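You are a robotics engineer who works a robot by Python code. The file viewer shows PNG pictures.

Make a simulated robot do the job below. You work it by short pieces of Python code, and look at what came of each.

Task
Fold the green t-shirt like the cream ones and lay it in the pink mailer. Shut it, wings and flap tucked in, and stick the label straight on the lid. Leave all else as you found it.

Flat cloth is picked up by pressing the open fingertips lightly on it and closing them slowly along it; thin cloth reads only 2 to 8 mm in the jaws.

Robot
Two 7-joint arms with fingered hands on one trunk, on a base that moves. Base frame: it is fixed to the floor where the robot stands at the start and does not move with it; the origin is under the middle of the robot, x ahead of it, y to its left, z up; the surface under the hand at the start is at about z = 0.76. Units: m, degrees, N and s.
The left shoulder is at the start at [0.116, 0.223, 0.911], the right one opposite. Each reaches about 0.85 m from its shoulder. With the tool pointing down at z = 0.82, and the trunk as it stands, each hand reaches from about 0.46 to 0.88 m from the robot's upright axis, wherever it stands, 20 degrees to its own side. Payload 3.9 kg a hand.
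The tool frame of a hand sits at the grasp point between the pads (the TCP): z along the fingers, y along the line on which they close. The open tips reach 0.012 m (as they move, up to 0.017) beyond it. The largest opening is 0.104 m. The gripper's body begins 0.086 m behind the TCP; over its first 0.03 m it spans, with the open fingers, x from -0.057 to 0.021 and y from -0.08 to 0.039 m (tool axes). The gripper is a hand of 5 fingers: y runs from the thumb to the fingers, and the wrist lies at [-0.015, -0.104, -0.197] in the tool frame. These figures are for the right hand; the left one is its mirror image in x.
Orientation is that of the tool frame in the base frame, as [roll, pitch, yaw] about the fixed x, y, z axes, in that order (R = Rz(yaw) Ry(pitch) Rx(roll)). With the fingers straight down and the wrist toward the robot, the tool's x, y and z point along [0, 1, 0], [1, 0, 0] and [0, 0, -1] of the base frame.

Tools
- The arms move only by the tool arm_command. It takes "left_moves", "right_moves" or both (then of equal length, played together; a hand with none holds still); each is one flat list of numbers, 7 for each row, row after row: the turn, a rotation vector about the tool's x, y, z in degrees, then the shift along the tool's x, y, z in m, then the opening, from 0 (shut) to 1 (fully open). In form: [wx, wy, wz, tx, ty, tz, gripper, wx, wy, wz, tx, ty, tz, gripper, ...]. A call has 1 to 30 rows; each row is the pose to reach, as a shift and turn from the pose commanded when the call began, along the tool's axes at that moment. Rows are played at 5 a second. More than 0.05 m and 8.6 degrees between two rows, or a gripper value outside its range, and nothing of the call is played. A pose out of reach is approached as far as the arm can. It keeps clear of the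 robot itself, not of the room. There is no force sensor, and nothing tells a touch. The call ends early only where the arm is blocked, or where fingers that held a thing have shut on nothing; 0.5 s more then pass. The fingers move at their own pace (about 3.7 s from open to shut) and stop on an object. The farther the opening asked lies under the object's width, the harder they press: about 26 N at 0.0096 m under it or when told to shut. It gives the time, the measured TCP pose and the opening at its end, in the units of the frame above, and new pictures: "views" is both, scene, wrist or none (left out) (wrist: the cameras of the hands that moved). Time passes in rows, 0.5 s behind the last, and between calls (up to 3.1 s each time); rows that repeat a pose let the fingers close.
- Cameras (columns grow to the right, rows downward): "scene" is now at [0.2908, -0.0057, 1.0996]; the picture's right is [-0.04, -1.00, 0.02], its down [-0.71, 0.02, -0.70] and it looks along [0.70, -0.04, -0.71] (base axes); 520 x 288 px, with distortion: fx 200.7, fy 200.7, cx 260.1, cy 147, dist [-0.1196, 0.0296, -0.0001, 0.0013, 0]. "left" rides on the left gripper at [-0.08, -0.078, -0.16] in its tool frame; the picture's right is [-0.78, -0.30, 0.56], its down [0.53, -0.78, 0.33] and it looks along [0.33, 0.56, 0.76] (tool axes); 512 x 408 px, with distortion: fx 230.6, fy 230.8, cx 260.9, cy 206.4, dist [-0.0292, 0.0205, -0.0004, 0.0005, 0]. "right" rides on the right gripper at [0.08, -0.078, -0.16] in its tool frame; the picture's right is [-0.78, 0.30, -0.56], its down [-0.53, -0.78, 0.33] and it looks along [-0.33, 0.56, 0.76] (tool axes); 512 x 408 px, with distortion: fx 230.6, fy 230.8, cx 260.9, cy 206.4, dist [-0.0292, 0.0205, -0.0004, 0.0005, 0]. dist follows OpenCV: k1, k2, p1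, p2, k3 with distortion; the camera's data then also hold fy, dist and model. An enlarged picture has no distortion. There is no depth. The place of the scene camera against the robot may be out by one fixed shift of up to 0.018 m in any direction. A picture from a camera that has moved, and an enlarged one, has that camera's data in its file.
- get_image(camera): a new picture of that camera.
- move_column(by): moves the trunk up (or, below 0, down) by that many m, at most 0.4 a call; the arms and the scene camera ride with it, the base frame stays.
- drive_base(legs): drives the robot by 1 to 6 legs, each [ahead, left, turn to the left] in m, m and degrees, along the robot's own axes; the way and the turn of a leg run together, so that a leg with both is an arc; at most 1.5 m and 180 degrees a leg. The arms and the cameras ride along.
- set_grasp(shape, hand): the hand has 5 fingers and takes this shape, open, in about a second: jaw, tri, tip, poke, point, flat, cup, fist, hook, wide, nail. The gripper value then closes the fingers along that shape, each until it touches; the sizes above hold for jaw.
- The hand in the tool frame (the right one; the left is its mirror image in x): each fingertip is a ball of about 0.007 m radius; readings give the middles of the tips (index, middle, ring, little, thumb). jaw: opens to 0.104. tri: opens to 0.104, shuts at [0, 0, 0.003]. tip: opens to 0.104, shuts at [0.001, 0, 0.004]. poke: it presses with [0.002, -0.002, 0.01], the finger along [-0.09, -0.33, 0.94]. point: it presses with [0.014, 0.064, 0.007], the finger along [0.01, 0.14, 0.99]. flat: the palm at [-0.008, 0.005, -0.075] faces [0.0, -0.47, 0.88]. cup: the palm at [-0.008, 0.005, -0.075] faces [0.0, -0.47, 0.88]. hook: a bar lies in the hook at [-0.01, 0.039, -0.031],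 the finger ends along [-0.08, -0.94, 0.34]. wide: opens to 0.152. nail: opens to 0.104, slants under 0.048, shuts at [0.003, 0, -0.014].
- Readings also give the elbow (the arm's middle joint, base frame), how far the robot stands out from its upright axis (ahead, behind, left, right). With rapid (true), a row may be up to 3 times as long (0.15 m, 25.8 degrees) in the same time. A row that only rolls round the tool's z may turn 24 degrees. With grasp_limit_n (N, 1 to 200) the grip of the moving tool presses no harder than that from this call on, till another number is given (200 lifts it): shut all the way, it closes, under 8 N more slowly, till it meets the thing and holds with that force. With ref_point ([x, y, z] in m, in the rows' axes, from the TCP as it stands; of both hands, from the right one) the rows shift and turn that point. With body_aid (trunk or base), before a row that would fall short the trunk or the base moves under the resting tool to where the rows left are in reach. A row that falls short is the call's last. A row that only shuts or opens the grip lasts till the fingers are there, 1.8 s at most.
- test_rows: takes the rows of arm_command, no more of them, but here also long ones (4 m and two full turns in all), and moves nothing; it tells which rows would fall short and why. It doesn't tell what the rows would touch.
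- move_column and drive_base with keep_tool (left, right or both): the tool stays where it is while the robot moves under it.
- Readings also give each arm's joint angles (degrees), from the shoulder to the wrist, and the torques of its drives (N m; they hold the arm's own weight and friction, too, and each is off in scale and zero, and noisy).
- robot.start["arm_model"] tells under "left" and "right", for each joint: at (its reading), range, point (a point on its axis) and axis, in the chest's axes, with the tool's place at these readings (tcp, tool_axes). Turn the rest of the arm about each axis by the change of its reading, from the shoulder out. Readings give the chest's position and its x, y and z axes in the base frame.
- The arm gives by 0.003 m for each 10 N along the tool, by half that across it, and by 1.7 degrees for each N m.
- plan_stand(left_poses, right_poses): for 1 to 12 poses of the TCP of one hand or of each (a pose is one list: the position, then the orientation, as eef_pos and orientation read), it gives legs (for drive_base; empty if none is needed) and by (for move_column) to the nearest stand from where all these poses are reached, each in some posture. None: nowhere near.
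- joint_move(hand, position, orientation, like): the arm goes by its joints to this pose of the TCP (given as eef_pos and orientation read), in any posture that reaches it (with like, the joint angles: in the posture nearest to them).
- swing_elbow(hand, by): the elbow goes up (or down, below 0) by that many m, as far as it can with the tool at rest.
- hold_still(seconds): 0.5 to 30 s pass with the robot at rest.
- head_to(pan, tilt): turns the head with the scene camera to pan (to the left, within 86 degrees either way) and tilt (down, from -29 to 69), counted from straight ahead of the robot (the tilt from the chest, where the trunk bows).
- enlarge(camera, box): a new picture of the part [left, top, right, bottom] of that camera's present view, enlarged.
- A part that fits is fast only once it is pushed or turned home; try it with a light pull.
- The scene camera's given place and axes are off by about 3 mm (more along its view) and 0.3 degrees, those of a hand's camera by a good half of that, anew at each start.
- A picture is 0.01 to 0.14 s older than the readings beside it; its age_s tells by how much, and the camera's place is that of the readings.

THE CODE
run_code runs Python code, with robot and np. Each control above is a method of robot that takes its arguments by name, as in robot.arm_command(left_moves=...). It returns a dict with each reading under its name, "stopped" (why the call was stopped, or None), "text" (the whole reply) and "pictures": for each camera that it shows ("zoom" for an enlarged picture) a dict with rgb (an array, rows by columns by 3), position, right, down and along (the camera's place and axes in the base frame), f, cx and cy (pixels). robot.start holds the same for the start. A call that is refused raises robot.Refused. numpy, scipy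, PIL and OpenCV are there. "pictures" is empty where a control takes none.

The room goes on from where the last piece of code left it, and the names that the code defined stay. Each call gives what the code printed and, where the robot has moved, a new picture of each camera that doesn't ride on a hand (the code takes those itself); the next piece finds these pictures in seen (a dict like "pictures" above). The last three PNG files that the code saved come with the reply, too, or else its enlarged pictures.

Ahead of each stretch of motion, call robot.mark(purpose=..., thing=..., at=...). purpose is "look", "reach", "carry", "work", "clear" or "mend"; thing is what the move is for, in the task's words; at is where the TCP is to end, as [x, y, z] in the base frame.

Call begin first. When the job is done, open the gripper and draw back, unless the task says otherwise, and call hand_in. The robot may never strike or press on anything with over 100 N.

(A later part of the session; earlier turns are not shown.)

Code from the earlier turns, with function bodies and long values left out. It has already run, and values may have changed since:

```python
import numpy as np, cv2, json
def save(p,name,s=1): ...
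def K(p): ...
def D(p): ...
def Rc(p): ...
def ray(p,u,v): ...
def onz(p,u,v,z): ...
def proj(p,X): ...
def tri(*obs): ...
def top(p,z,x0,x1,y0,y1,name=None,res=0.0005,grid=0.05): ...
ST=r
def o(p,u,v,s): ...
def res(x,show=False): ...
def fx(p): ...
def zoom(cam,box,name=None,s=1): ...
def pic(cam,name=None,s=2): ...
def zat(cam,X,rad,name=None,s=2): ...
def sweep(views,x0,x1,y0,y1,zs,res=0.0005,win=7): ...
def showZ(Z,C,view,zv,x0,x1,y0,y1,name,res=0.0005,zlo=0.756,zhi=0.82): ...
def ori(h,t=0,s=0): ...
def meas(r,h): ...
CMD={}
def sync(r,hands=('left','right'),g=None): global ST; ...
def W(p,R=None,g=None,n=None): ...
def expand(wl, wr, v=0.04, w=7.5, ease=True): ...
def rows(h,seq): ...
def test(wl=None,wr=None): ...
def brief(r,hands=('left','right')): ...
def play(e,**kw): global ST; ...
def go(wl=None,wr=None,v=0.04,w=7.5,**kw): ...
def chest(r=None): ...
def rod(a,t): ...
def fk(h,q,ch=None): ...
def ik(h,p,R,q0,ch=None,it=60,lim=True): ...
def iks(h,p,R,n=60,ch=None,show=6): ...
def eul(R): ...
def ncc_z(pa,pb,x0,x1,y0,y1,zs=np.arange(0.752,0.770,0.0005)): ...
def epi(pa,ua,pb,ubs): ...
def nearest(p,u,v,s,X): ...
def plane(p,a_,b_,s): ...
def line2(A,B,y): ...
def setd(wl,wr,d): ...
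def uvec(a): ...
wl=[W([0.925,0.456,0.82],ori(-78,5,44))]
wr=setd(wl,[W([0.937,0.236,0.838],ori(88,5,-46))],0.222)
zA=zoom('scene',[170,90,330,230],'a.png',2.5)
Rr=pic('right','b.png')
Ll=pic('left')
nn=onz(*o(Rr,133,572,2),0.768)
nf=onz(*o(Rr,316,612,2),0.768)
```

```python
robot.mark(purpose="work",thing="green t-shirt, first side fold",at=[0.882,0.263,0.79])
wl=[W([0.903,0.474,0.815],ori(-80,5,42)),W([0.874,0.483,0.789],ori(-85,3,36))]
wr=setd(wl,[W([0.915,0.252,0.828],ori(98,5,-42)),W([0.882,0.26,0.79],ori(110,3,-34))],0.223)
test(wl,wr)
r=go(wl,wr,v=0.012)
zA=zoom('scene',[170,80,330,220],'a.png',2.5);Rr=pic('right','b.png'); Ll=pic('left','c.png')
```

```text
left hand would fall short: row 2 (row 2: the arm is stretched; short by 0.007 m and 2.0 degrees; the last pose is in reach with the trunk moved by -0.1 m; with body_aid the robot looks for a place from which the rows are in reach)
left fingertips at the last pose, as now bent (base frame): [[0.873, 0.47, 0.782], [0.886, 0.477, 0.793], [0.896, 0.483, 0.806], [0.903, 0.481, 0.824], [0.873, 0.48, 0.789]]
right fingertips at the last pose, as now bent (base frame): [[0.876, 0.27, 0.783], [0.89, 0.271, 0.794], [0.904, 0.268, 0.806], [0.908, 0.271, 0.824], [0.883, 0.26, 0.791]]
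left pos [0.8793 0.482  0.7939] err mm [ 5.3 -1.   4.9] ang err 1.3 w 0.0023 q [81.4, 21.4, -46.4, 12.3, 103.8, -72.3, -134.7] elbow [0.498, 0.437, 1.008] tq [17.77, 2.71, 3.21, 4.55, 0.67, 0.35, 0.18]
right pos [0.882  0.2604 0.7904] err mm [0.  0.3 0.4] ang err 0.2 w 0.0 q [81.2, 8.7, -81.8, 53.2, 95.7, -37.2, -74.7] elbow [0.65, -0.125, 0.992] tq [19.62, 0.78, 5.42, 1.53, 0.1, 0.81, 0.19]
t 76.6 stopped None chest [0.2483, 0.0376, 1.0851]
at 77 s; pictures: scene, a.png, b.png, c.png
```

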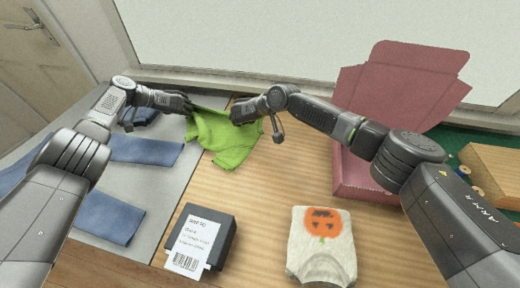

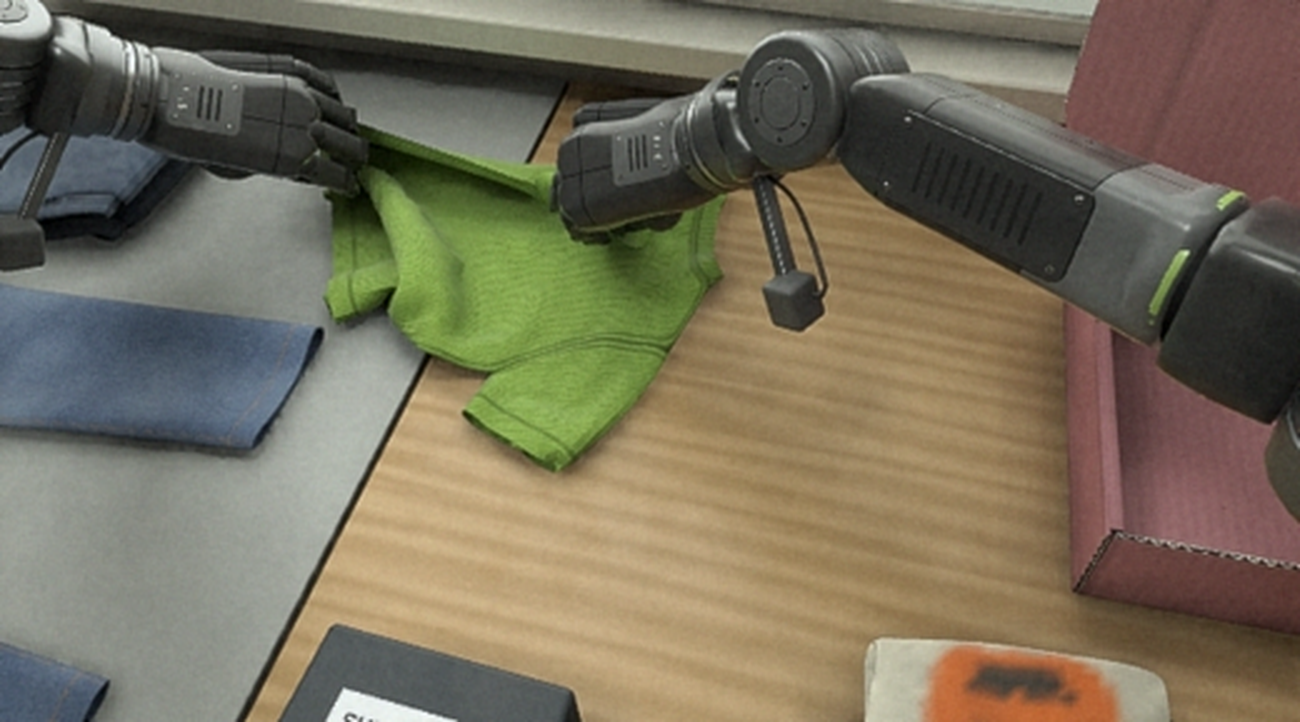

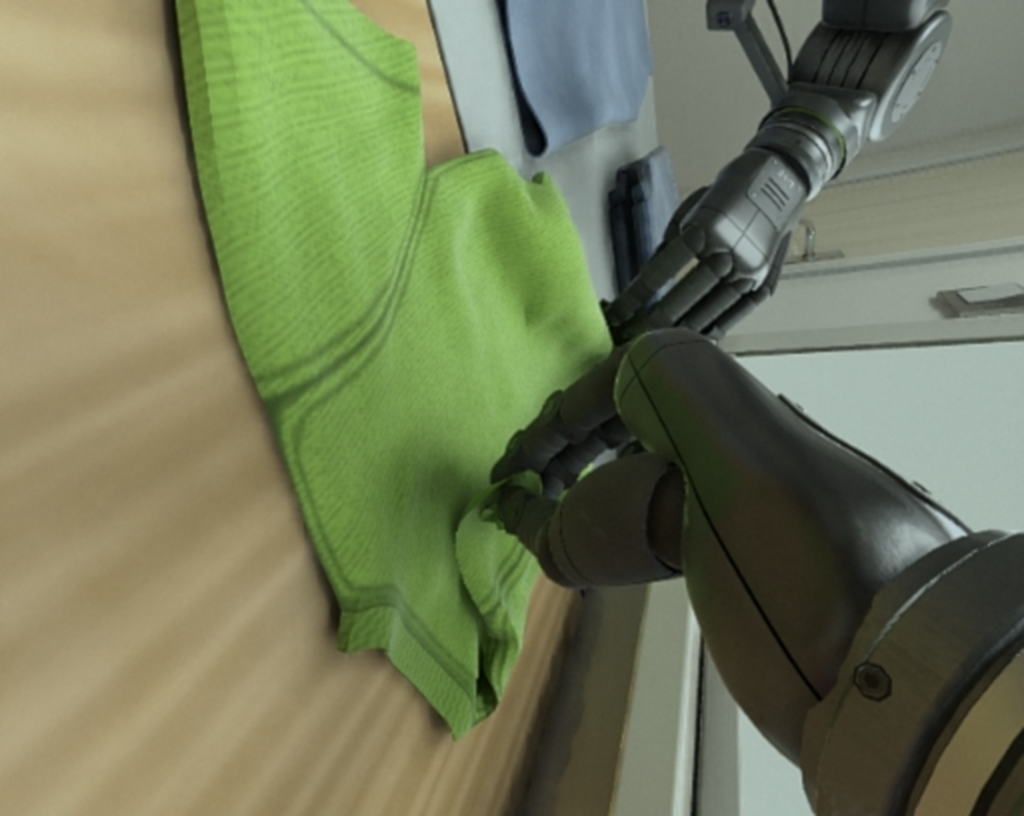

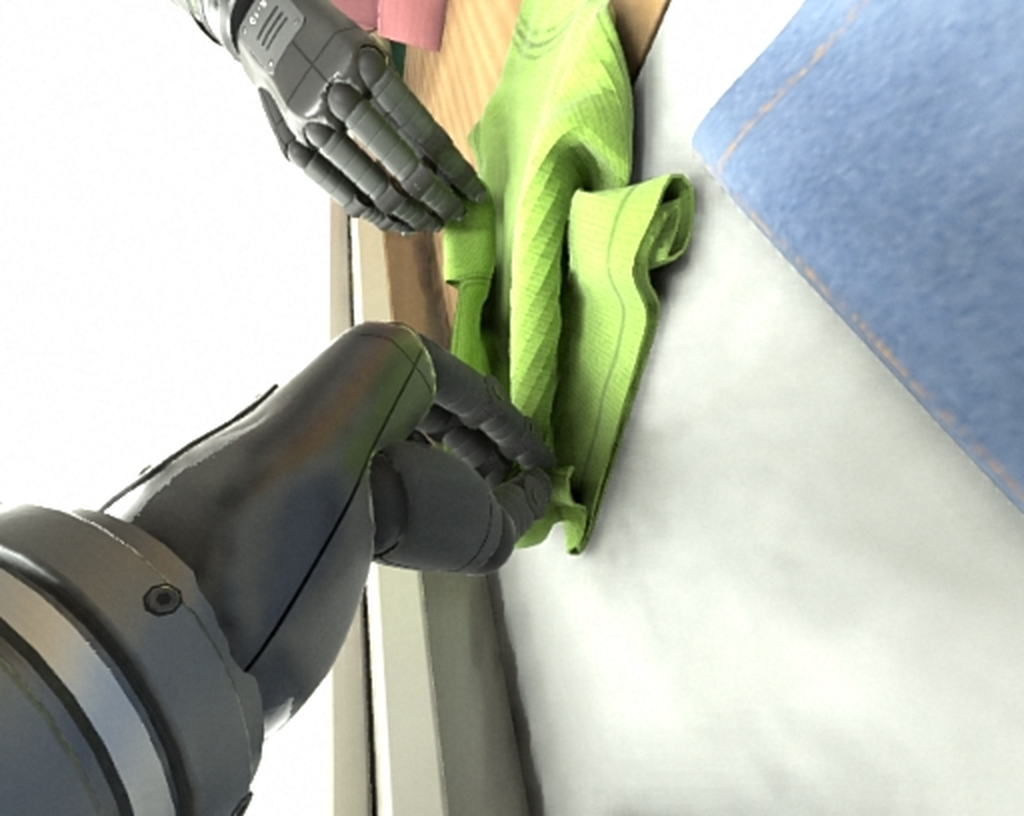

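```python
sync(ST)
robot.mark(purpose="clear",thing="green t-shirt",at=[0.77,0.13,0.92])
pl,Rl,_=CMD['left'];pr,Rr_,_=CMD['right']
wl=[W(pl+[-0.006,0,0],None,0.22,n=5),W(pl+[-0.05,0,0.035],ori(-78,5,36),0.3),W([0.77,0.47,0.92],ori(-35,5,10),0.45)]
wr=[W(pr+[-0.006,0,0],None,0.22,n=5),W(pr+[-0.045,-0.012,0.04],ori(100,3,-32),0.3),W([0.77,0.13,0.92],ori(50,5,-8),0.45)]
test(wl,wr)
r=go(wl,wr,v=0.03)
zA=zoom('scene',[170,80,330,220],'a.png',2.5);Rr=pic('right','b.png'); Ll=pic('left','c.png')
```

```text
every row is in reach
left fingertips at the last pose, as now bent (base frame): [[0.776, 0.456, 0.914], [0.781, 0.474, 0.919], [0.785, 0.49, 0.925], [0.795, 0.499, 0.939], [0.77, 0.466, 0.92]]
right fingertips at the last pose, as now bent (base frame): [[0.774, 0.141, 0.915], [0.784, 0.128, 0.918], [0.792, 0.112, 0.924], [0.802, 0.105, 0.938], [0.771, 0.129, 0.92]]
left pos [0.7681 0.4689 0.9192] err mm [-1.9 -1.1 -0.8] ang err 0.2 w 0.046 q [76.1, 52.0, -51.5, 83.0, 83.5, -66.9, -28.5] elbow [0.369, 0.552, 1.015] tq [13.37, 3.23, 7.4, 2.83, 0.1, 0.94, 0.13]
right pos [0.7704 0.1294 0.9196] err mm [ 0.4 -0.6 -0.4] ang err 0.4 w 0.046 q [95.0, 32.6, -82.1, 107.5, 57.2, -68.4, 40.5] elbow [0.653, -0.258, 1.072] tq [16.59, 0.03, 7.51, -0.48, -0.67, 0.68, 0.07]
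t 81.3 stopped None chest [0.2472, 0.0372, 1.0855]
at 81 s; pictures: scene, a.png, b.png, c.png
```

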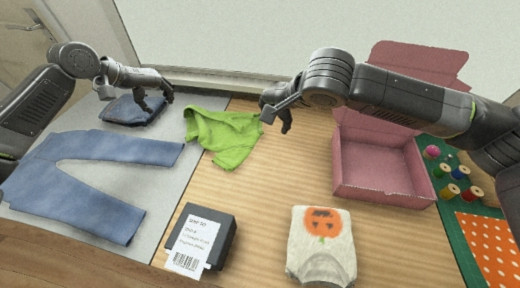

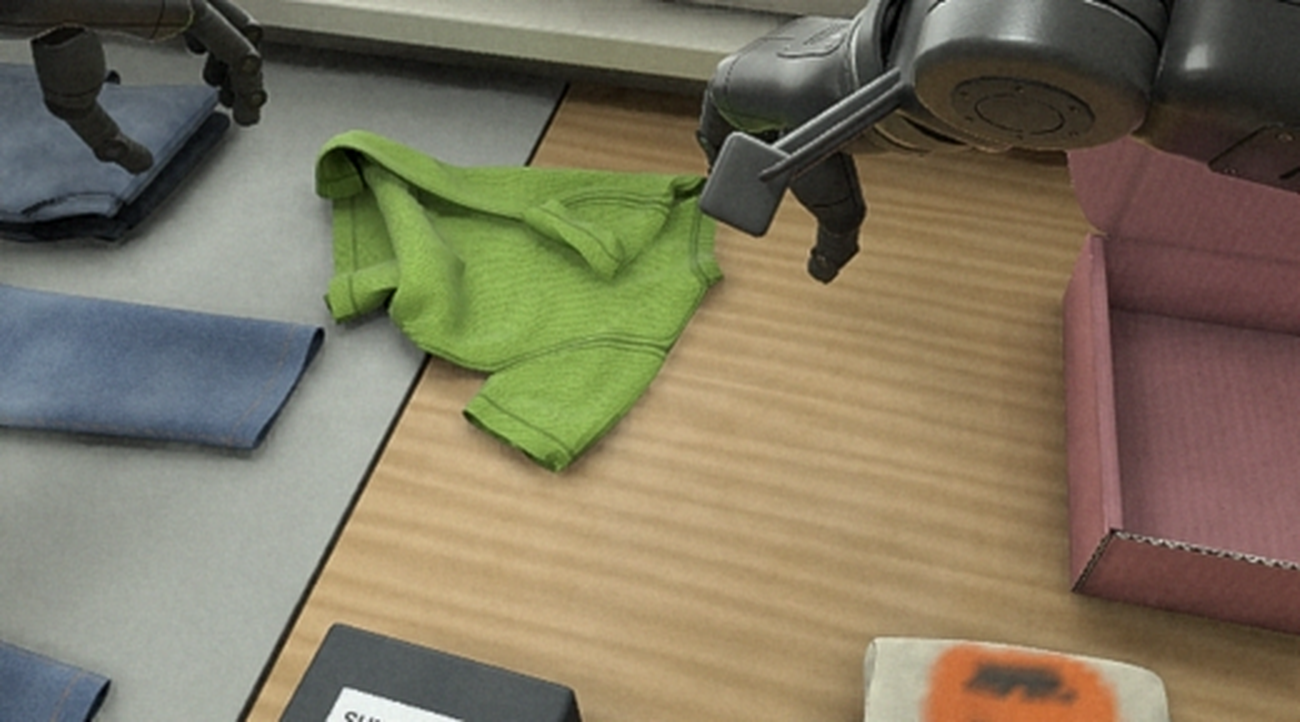

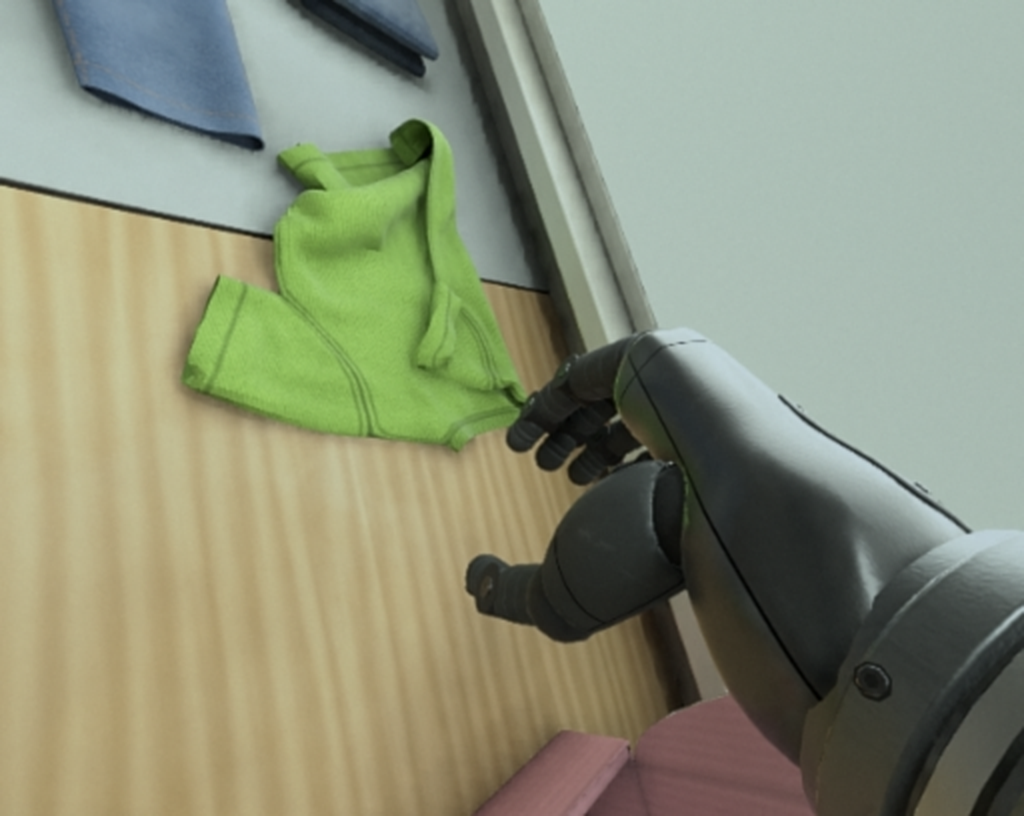

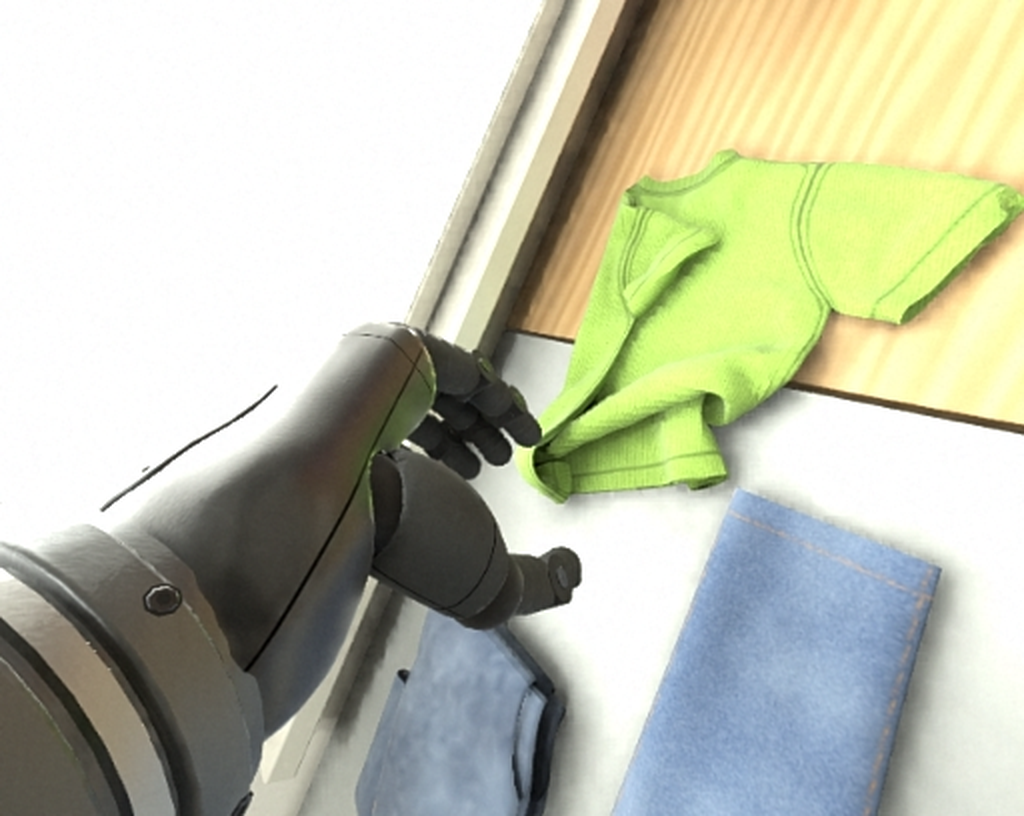

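```python
zl=zoom('left',[245,130,385,265],'a.png',2); zr=zoom('right',[120,45,280,220],'b.png',2); zs=zoom('scene',[175,95,255,155],'c.png',2.5)
```

```text
at 81 s; pictures: a.png, b.png, c.png
```

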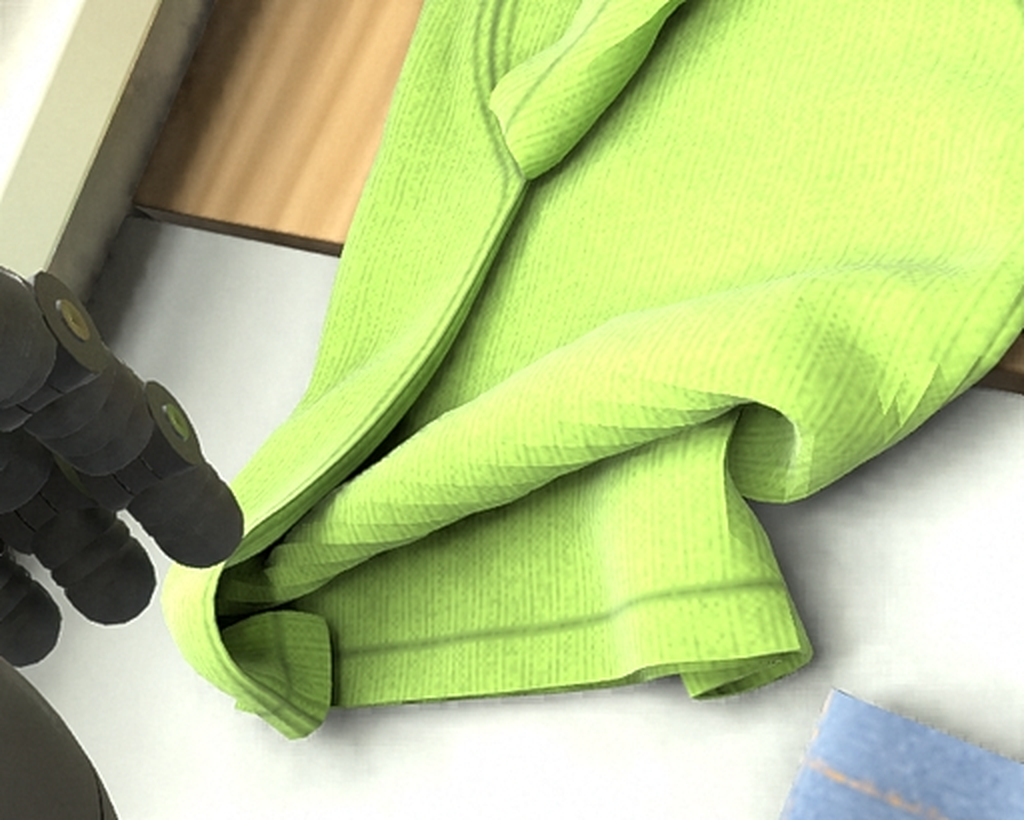

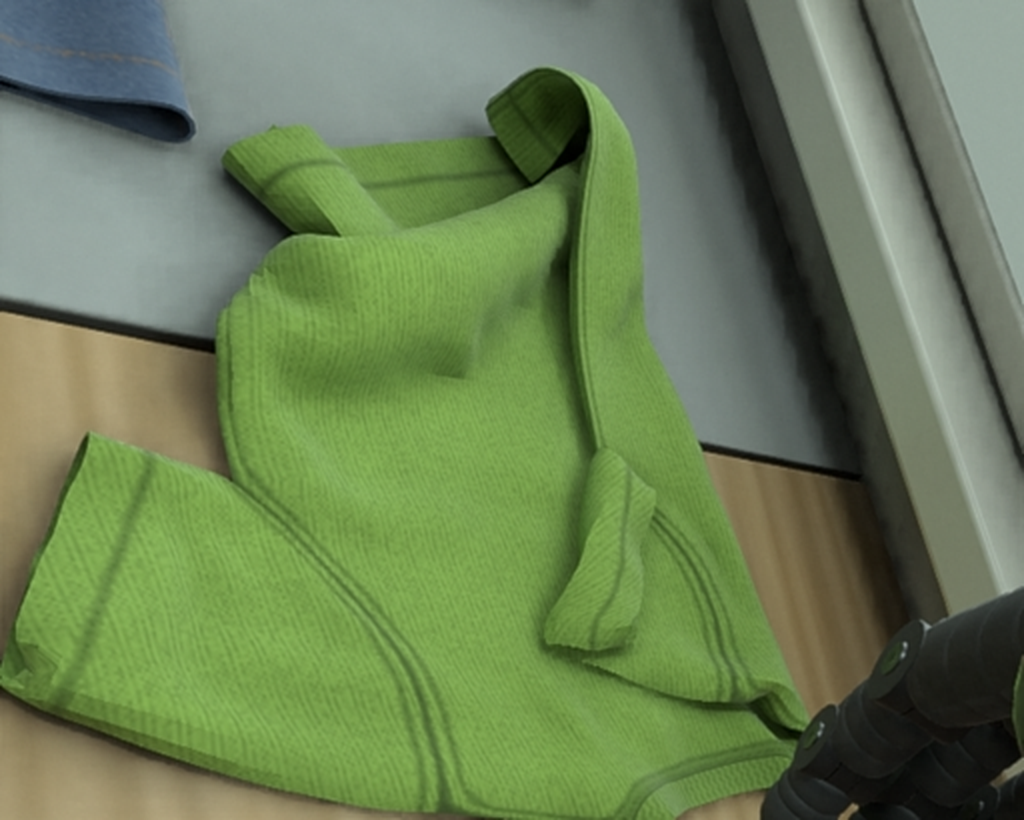

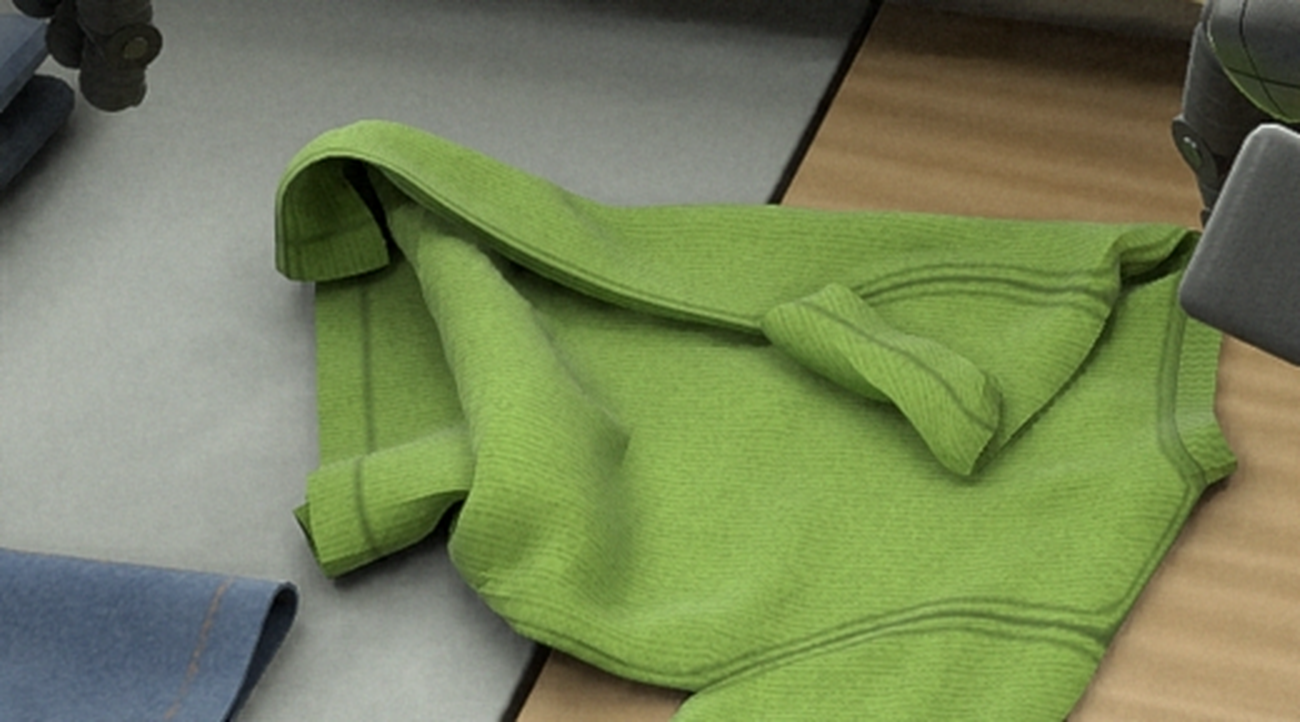

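```python
print('roll corner',tri(o(zl,812,657,2),o(zr,222,160,2),o(zs,332,577,2.5)))
print('roll top',tri(o(zl,650,667,2),o(zr,305,125,2),o(zs,306,475,2.5)))
print('tuck tip',tri(o(zl,692,698,2),o(zs,294,510,2.5)))
print('roll in',tri(o(zl,728,425,2),o(zs,470,490,2.5)))
print('pleat',tri(o(zl,742,402,2),o(zs,470,470,2.5)), tri(o(zl,795,500,2),o(zs,450,545,2.5)))
print('jeans',tri(o(zl,833,690,2),o(zr,195,135,2),o(zs,295,590,2.5)))
print('far corner',tri(o(zl,303,738,2),o(zr,487,108,2),o(zs,277,270,2.5)),tri(o(zl,322,615,2),o(zr,532,183,2),o(zs,387,265,2.5)))
print('cuff',tri(o(zr,89,433,2),o(Ll,900,322,2),o(zA,464,413,2.5)),tri(o(Rr,181,379,2),o(zA,560,472,2.5)))
print('armpit',tri(o(zr,232,480,2),o(Ll,831,312,2),o(zs,695,690,2.5)),'neck',tri(o(Rr,458,451,2),o(Ll,730,150,2),o(zs,1238,466,2.5)))
print('far armpit',tri(o(zr,603,448,2),o(zl,527,180,2),o(zs,765,330,2.5)))
Z,C=sweep([zs,zl,zr],0.72,1.0,0.28,0.54,np.arange(0.756,0.82,0.0015))
showZ(Z,C,zl,0.772,0.72,1.0,0.28,0.54,'a.png')
top(zr,0.768,0.66,1.02,0.13,0.55,'b.png',res=0.0004,grid=0.02);
```

```text
roll corner (array([0.7679, 0.4235, 0.767 ]), [0.0007, 0.0011, 0.0016])
roll top (array([0.7928, 0.4398, 0.7791]), [0.0003, 0.0012, 0.0011])
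tuck tip (array([0.7861, 0.4422, 0.7714]), [0.0006, 0.0006])
roll in (array([0.7948, 0.3866, 0.7866]), [0.0008, 0.0008])
pleat (array([0.7898, 0.3825, 0.7977]), [0.0014, 0.0014]) (array([0.7859, 0.3942, 0.7686]), [0.0011, 0.0011])
jeans (array([0.7598, 0.4286, 0.7693]), [0.0004, 0.0008, 0.0005])
far corner (array([0.8797, 0.4971, 0.7711]), [0.0007, 0.002, 0.0014]) (array([0.8927, 0.4658, 0.7702]), [0.0006, 0.0008, 0.0003])
cuff (array([0.718 , 0.312 , 0.7694]), [0.0012, 0.0007, 0.0009]) (array([0.6888, 0.2385, 0.775 ]), [0.001, 0.001])
armpit (array([0.7553, 0.3079, 0.7641]), [0.0016, 0.0005, 0.0015]) neck (array([0.8758, 0.183 , 0.7651]), [0.0025, 0.0024, 0.0005])
far armpit (array([0.8876, 0.3362, 0.7755]), [0.0011, 0.0009, 0.0011])
at 81 s; pictures: a.png, b.png
```

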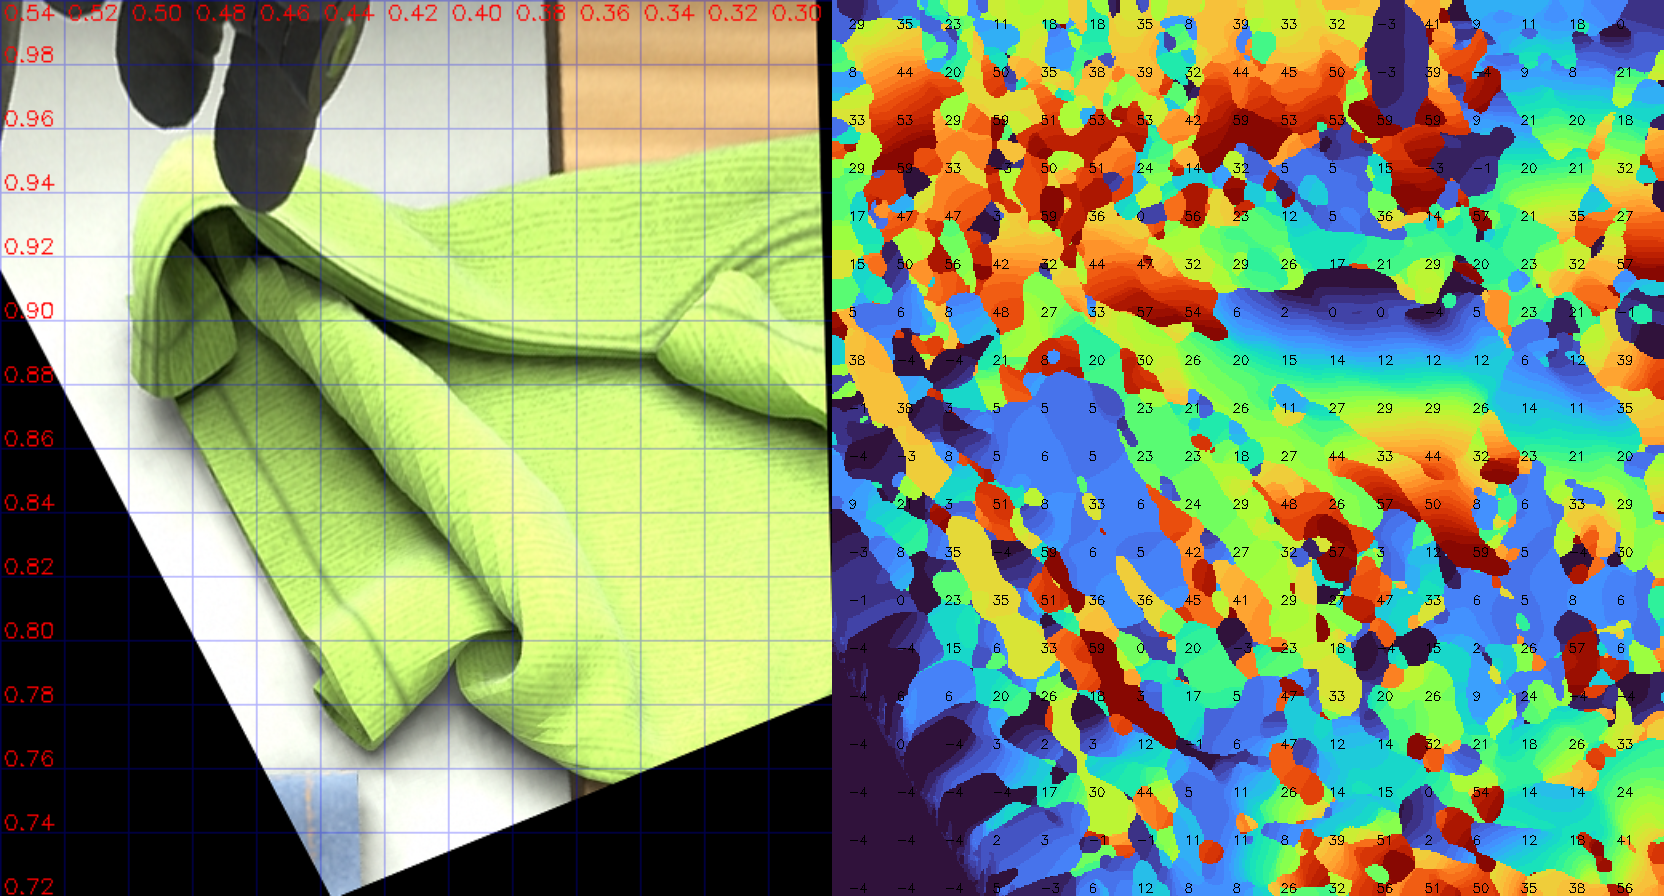

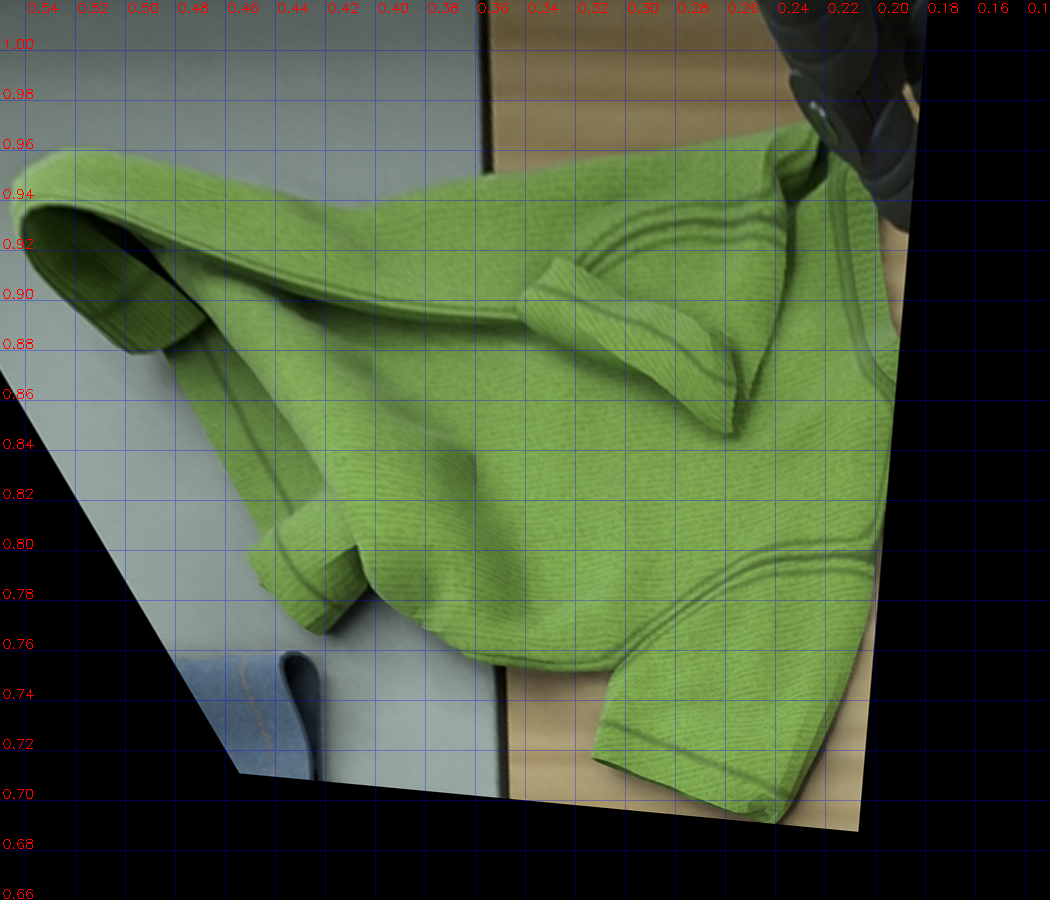

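```python
GL=np.array([0.791,0.419]); GR=np.array([0.711,0.268])
wl=[W([0.785,0.43,0.84],ori(5),0.4),W([*GL,0.80],ori(17),0.38),W([*GL,0.773],n=3)]
wr=[W([0.725,0.24,0.845],ori(26),0.36),W([*GR,0.80],ori(19),0.32),W([*GR,0.773],n=3)]
test(wl,wr)
```

```text
every row is in reach
left fingertips at the last pose, as now bent (base frame): [[0.82, 0.421, 0.768], [0.816, 0.438, 0.768], [0.812, 0.453, 0.772], [0.809, 0.468, 0.784], [0.76, 0.409, 0.769]]
right fingertips at the last pose, as now bent (base frame): [[0.737, 0.283, 0.769], [0.744, 0.267, 0.769], [0.75, 0.251, 0.773], [0.756, 0.238, 0.785], [0.682, 0.257, 0.77]]
at 81 s; pictures: scene
```

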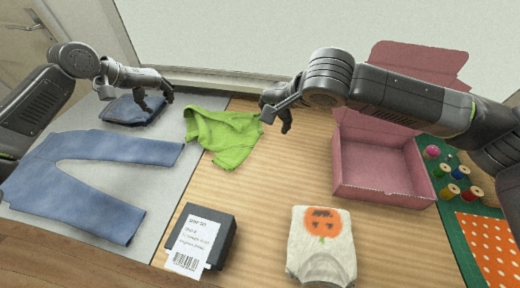

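```python
robot.mark(purpose="reach",thing="green t-shirt, near hem corner and cuff",at=[0.711,0.268,0.773])
r=go(wl,wr,v=0.03)
zl=zat('left',[*GL,0.77],0.06,'a.png');zr=zat('right',[*GR,0.77],0.06,'b.png')
```

```text
left pos [0.7896 0.4178 0.7736] err mm [-1.4 -1.2  0.6] ang err 0.2 w 0.0405 q [65.9, 40.8, -61.1, 86.7, 40.4, -67.8, 45.8] elbow [0.402, 0.511, 0.953] tq [12.71, 2.36, 6.23, 2.84, -0.32, 0.4, 0.07]
right pos [0.7104 0.2671 0.7732] err mm [-0.6 -0.9  0.2] ang err 0.3 w 0.034 q [81.6, 1.5, -90.9, 85.5, 37.6, -81.5, 82.7] elbow [0.641, -0.085, 0.99] tq [16.68, -0.77, 6.46, 1.14, -0.78, 0.26, 0.03]
t 84.2 stopped None chest [0.247, 0.0377, 1.0848]
at 84 s; pictures: scene, a.png, b.png
```

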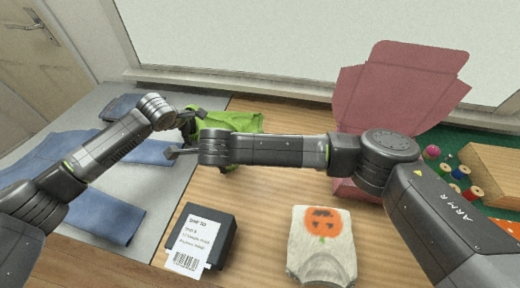

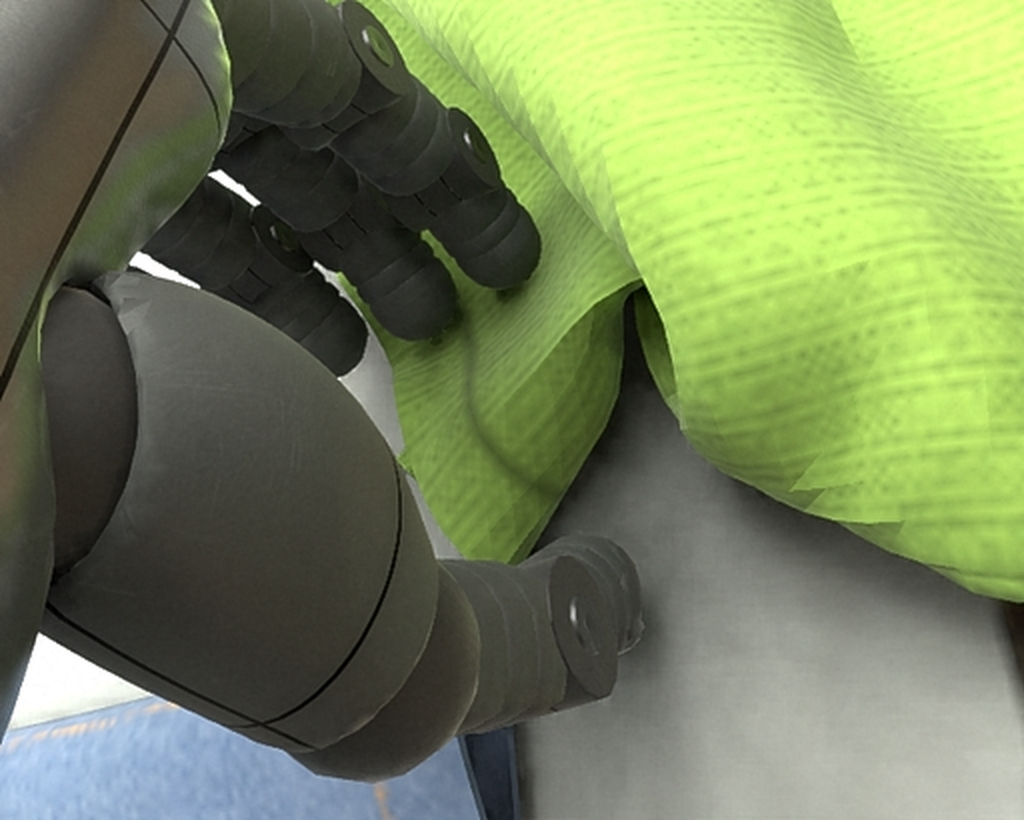

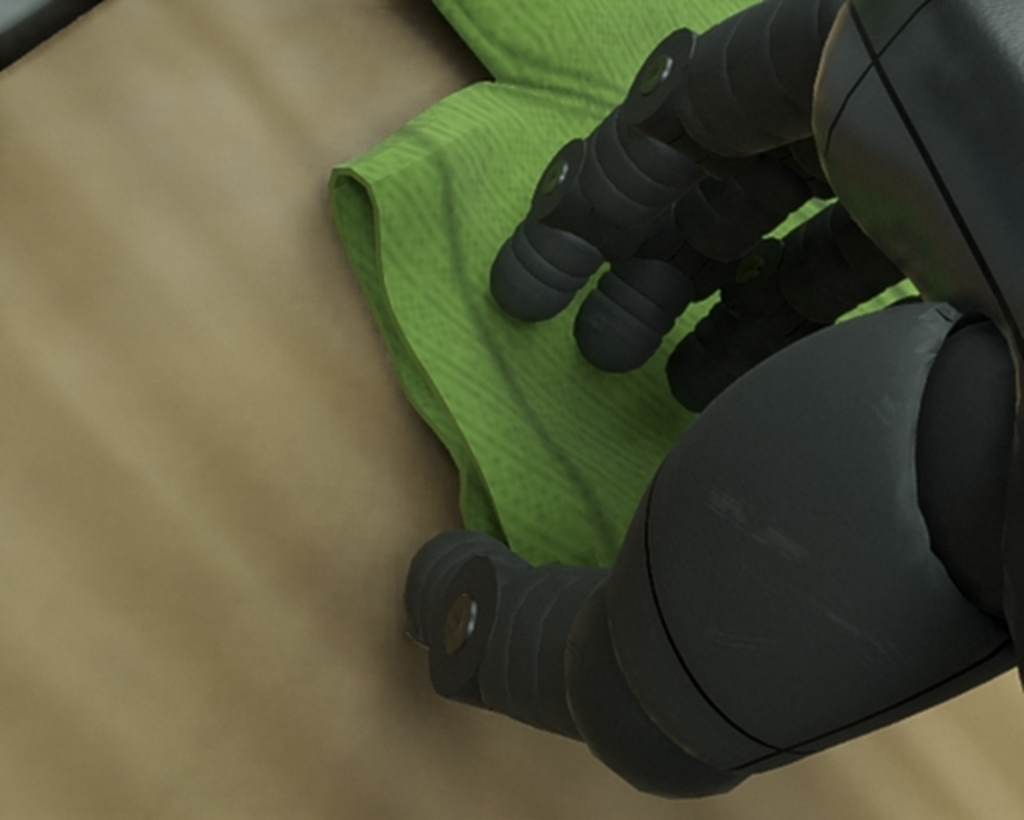

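```python
robot.mark(purpose="work",thing="green t-shirt, near hem corner and cuff",at=[0.711,0.268,0.772])
r=go([W([*GL,0.7717],n=1),W(None,g=0,n=10),W(None,n=2)],[W([*GR,0.7717],n=1),W(None,g=0,n=10),W(None,n=2)])
print(r['left_fingertips'],r['right_fingertips'])
zl=zat('left',[*GL,0.77],0.06,'a.png');zr=zat('right',[*GR,0.77],0.06,'b.png')
```

```text
left pos [0.79   0.4175 0.7734] err mm [-1.  -1.5  1.7] ang err 0.2 w 0.0071 q [65.9, 40.8, -61.0, 86.7, 40.4, -67.8, 45.8] elbow [0.402, 0.511, 0.953] tq [11.77, 2.63, 5.44, 2.73, -0.08, 0.21, 0.03]
right pos [0.7105 0.2666 0.7721] err mm [-0.5 -1.4  0.4] ang err 0.3 w 0.0046 q [82.3, 1.4, -91.8, 85.5, 38.3, -81.0, 83.4] elbow [0.642, -0.084, 0.994] tq [16.27, -1.38, 6.75, 1.28, -0.72, 0.21, 0.17]
t 88.1 stopped None chest [0.2469, 0.0374, 1.0846]
[[-0.0058, 0.0133, 0.0036], [0.0113, 0.011, 0.0038], [0.0276, 0.0073, 0.0004], [0.0417, 0.0087, -0.0124], [-0.0021, -0.0002, -0.0016]] [[0.0104, 0.0097, 0.0032], [-0.0115, 0.0087, 0.0028], [-0.0281, 0.0053, -0.0006], [-0.0425, 0.007, -0.012], [0.0005, 0.0012, -0.0007]]
at 89 s; pictures: scene, a.png, b.png
```

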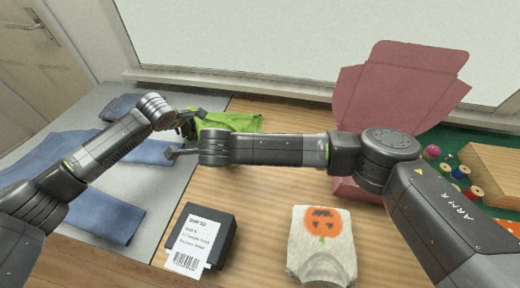

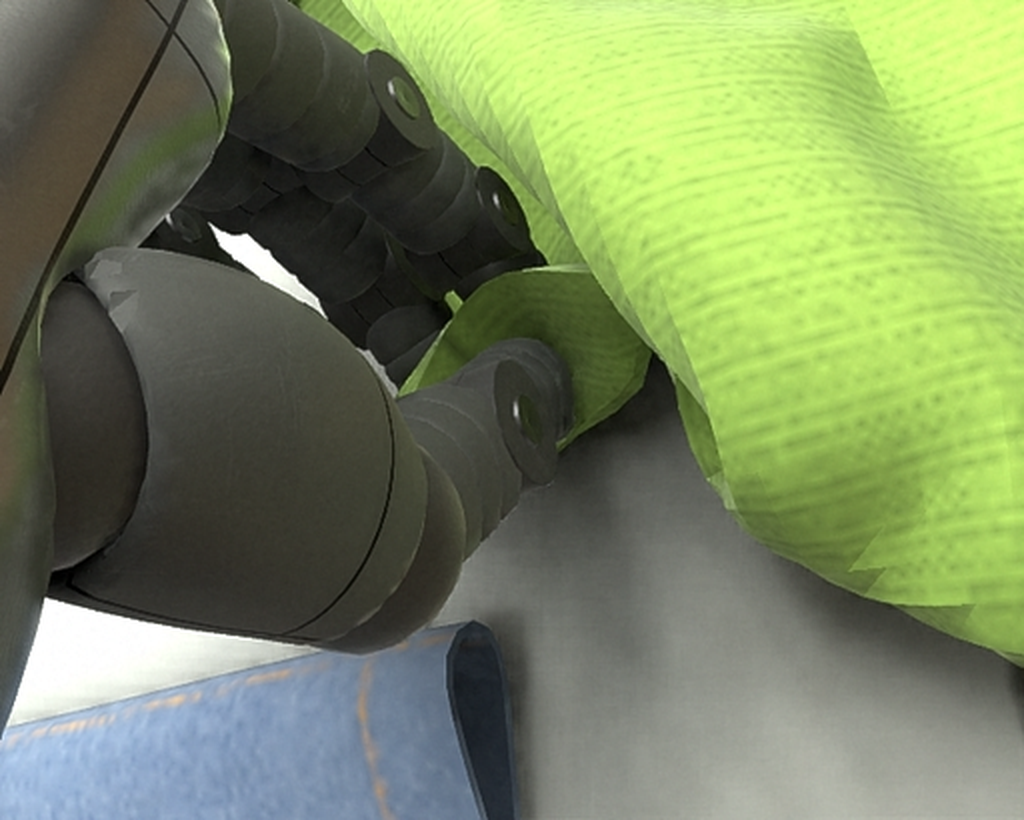

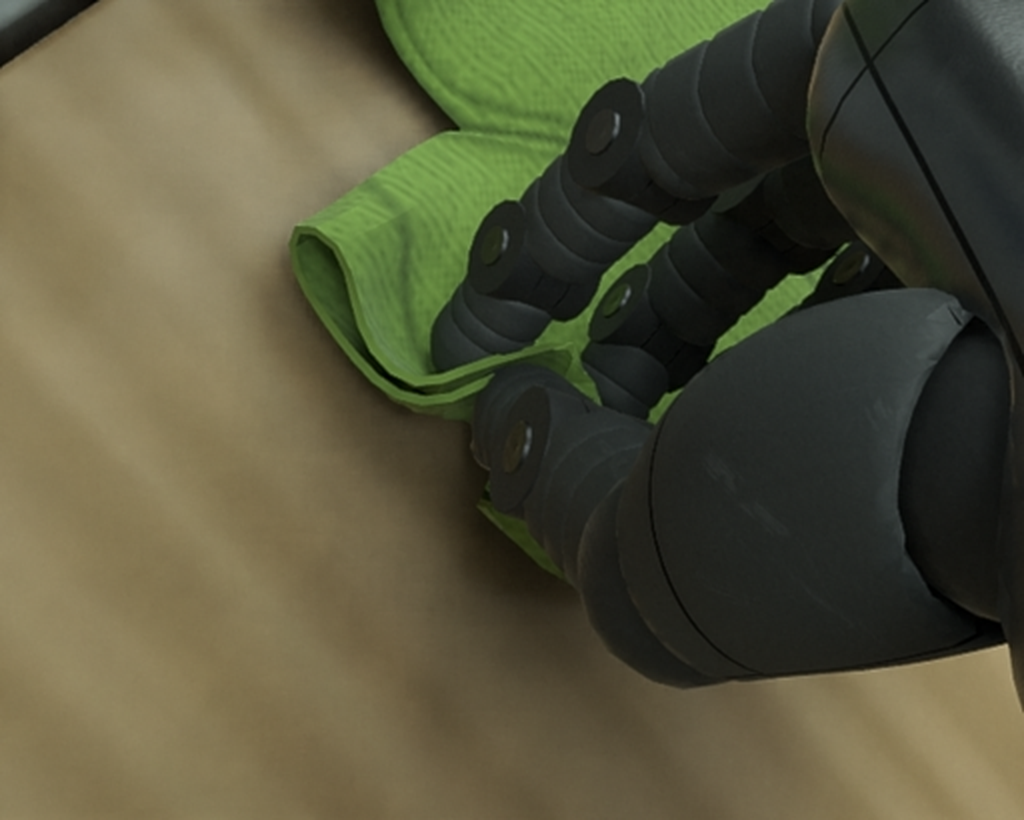

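```python
robot.mark(purpose="work",thing="green t-shirt, pull the pleat out",at=[0.685,0.205,0.83])
wl=[W([0.783,0.425,0.79],ori(15),n=2),W([0.745,0.418,0.803],ori(12))]
wr=[W([0.708,0.255,0.79],ori(20),n=2),W([0.683,0.207,0.825],ori(25))]
print(np.linalg.norm(wl[-1][0]-wr[-1][0]))
r=go(wl,wr,v=0.012)
Sx=pic('scene','a.png',3);Rr=pic('right','b.png'); Ll=pic('left','c.png')
```

```text
0.22101809880640993
left pos [0.7435 0.4168 0.8019] err mm [-1.5 -1.2 -1.1] ang err 0.2 w 0.0055 q [64.5, 49.1, -58.8, 99.5, 44.8, -70.3, 44.1] elbow [0.365, 0.538, 0.965] tq [12.44, 4.31, 7.64, 3.2, -0.51, 0.49, 0.12]
right pos [0.6831 0.2057 0.8249] err mm [ 0.1 -1.3 -0.1] ang err 0.2 w 0.0044 q [86.7, 13.3, -89.1, 106.0, 42.8, -85.9, 82.1] elbow [0.659, -0.15, 1.02] tq [16.28, 0.22, 6.96, 0.84, -0.75, 0.14, 0.08]
t 91.1 stopped None chest [0.2474, 0.0377, 1.0845]
at 92 s; pictures: scene, a.png, b.png, c.png
```

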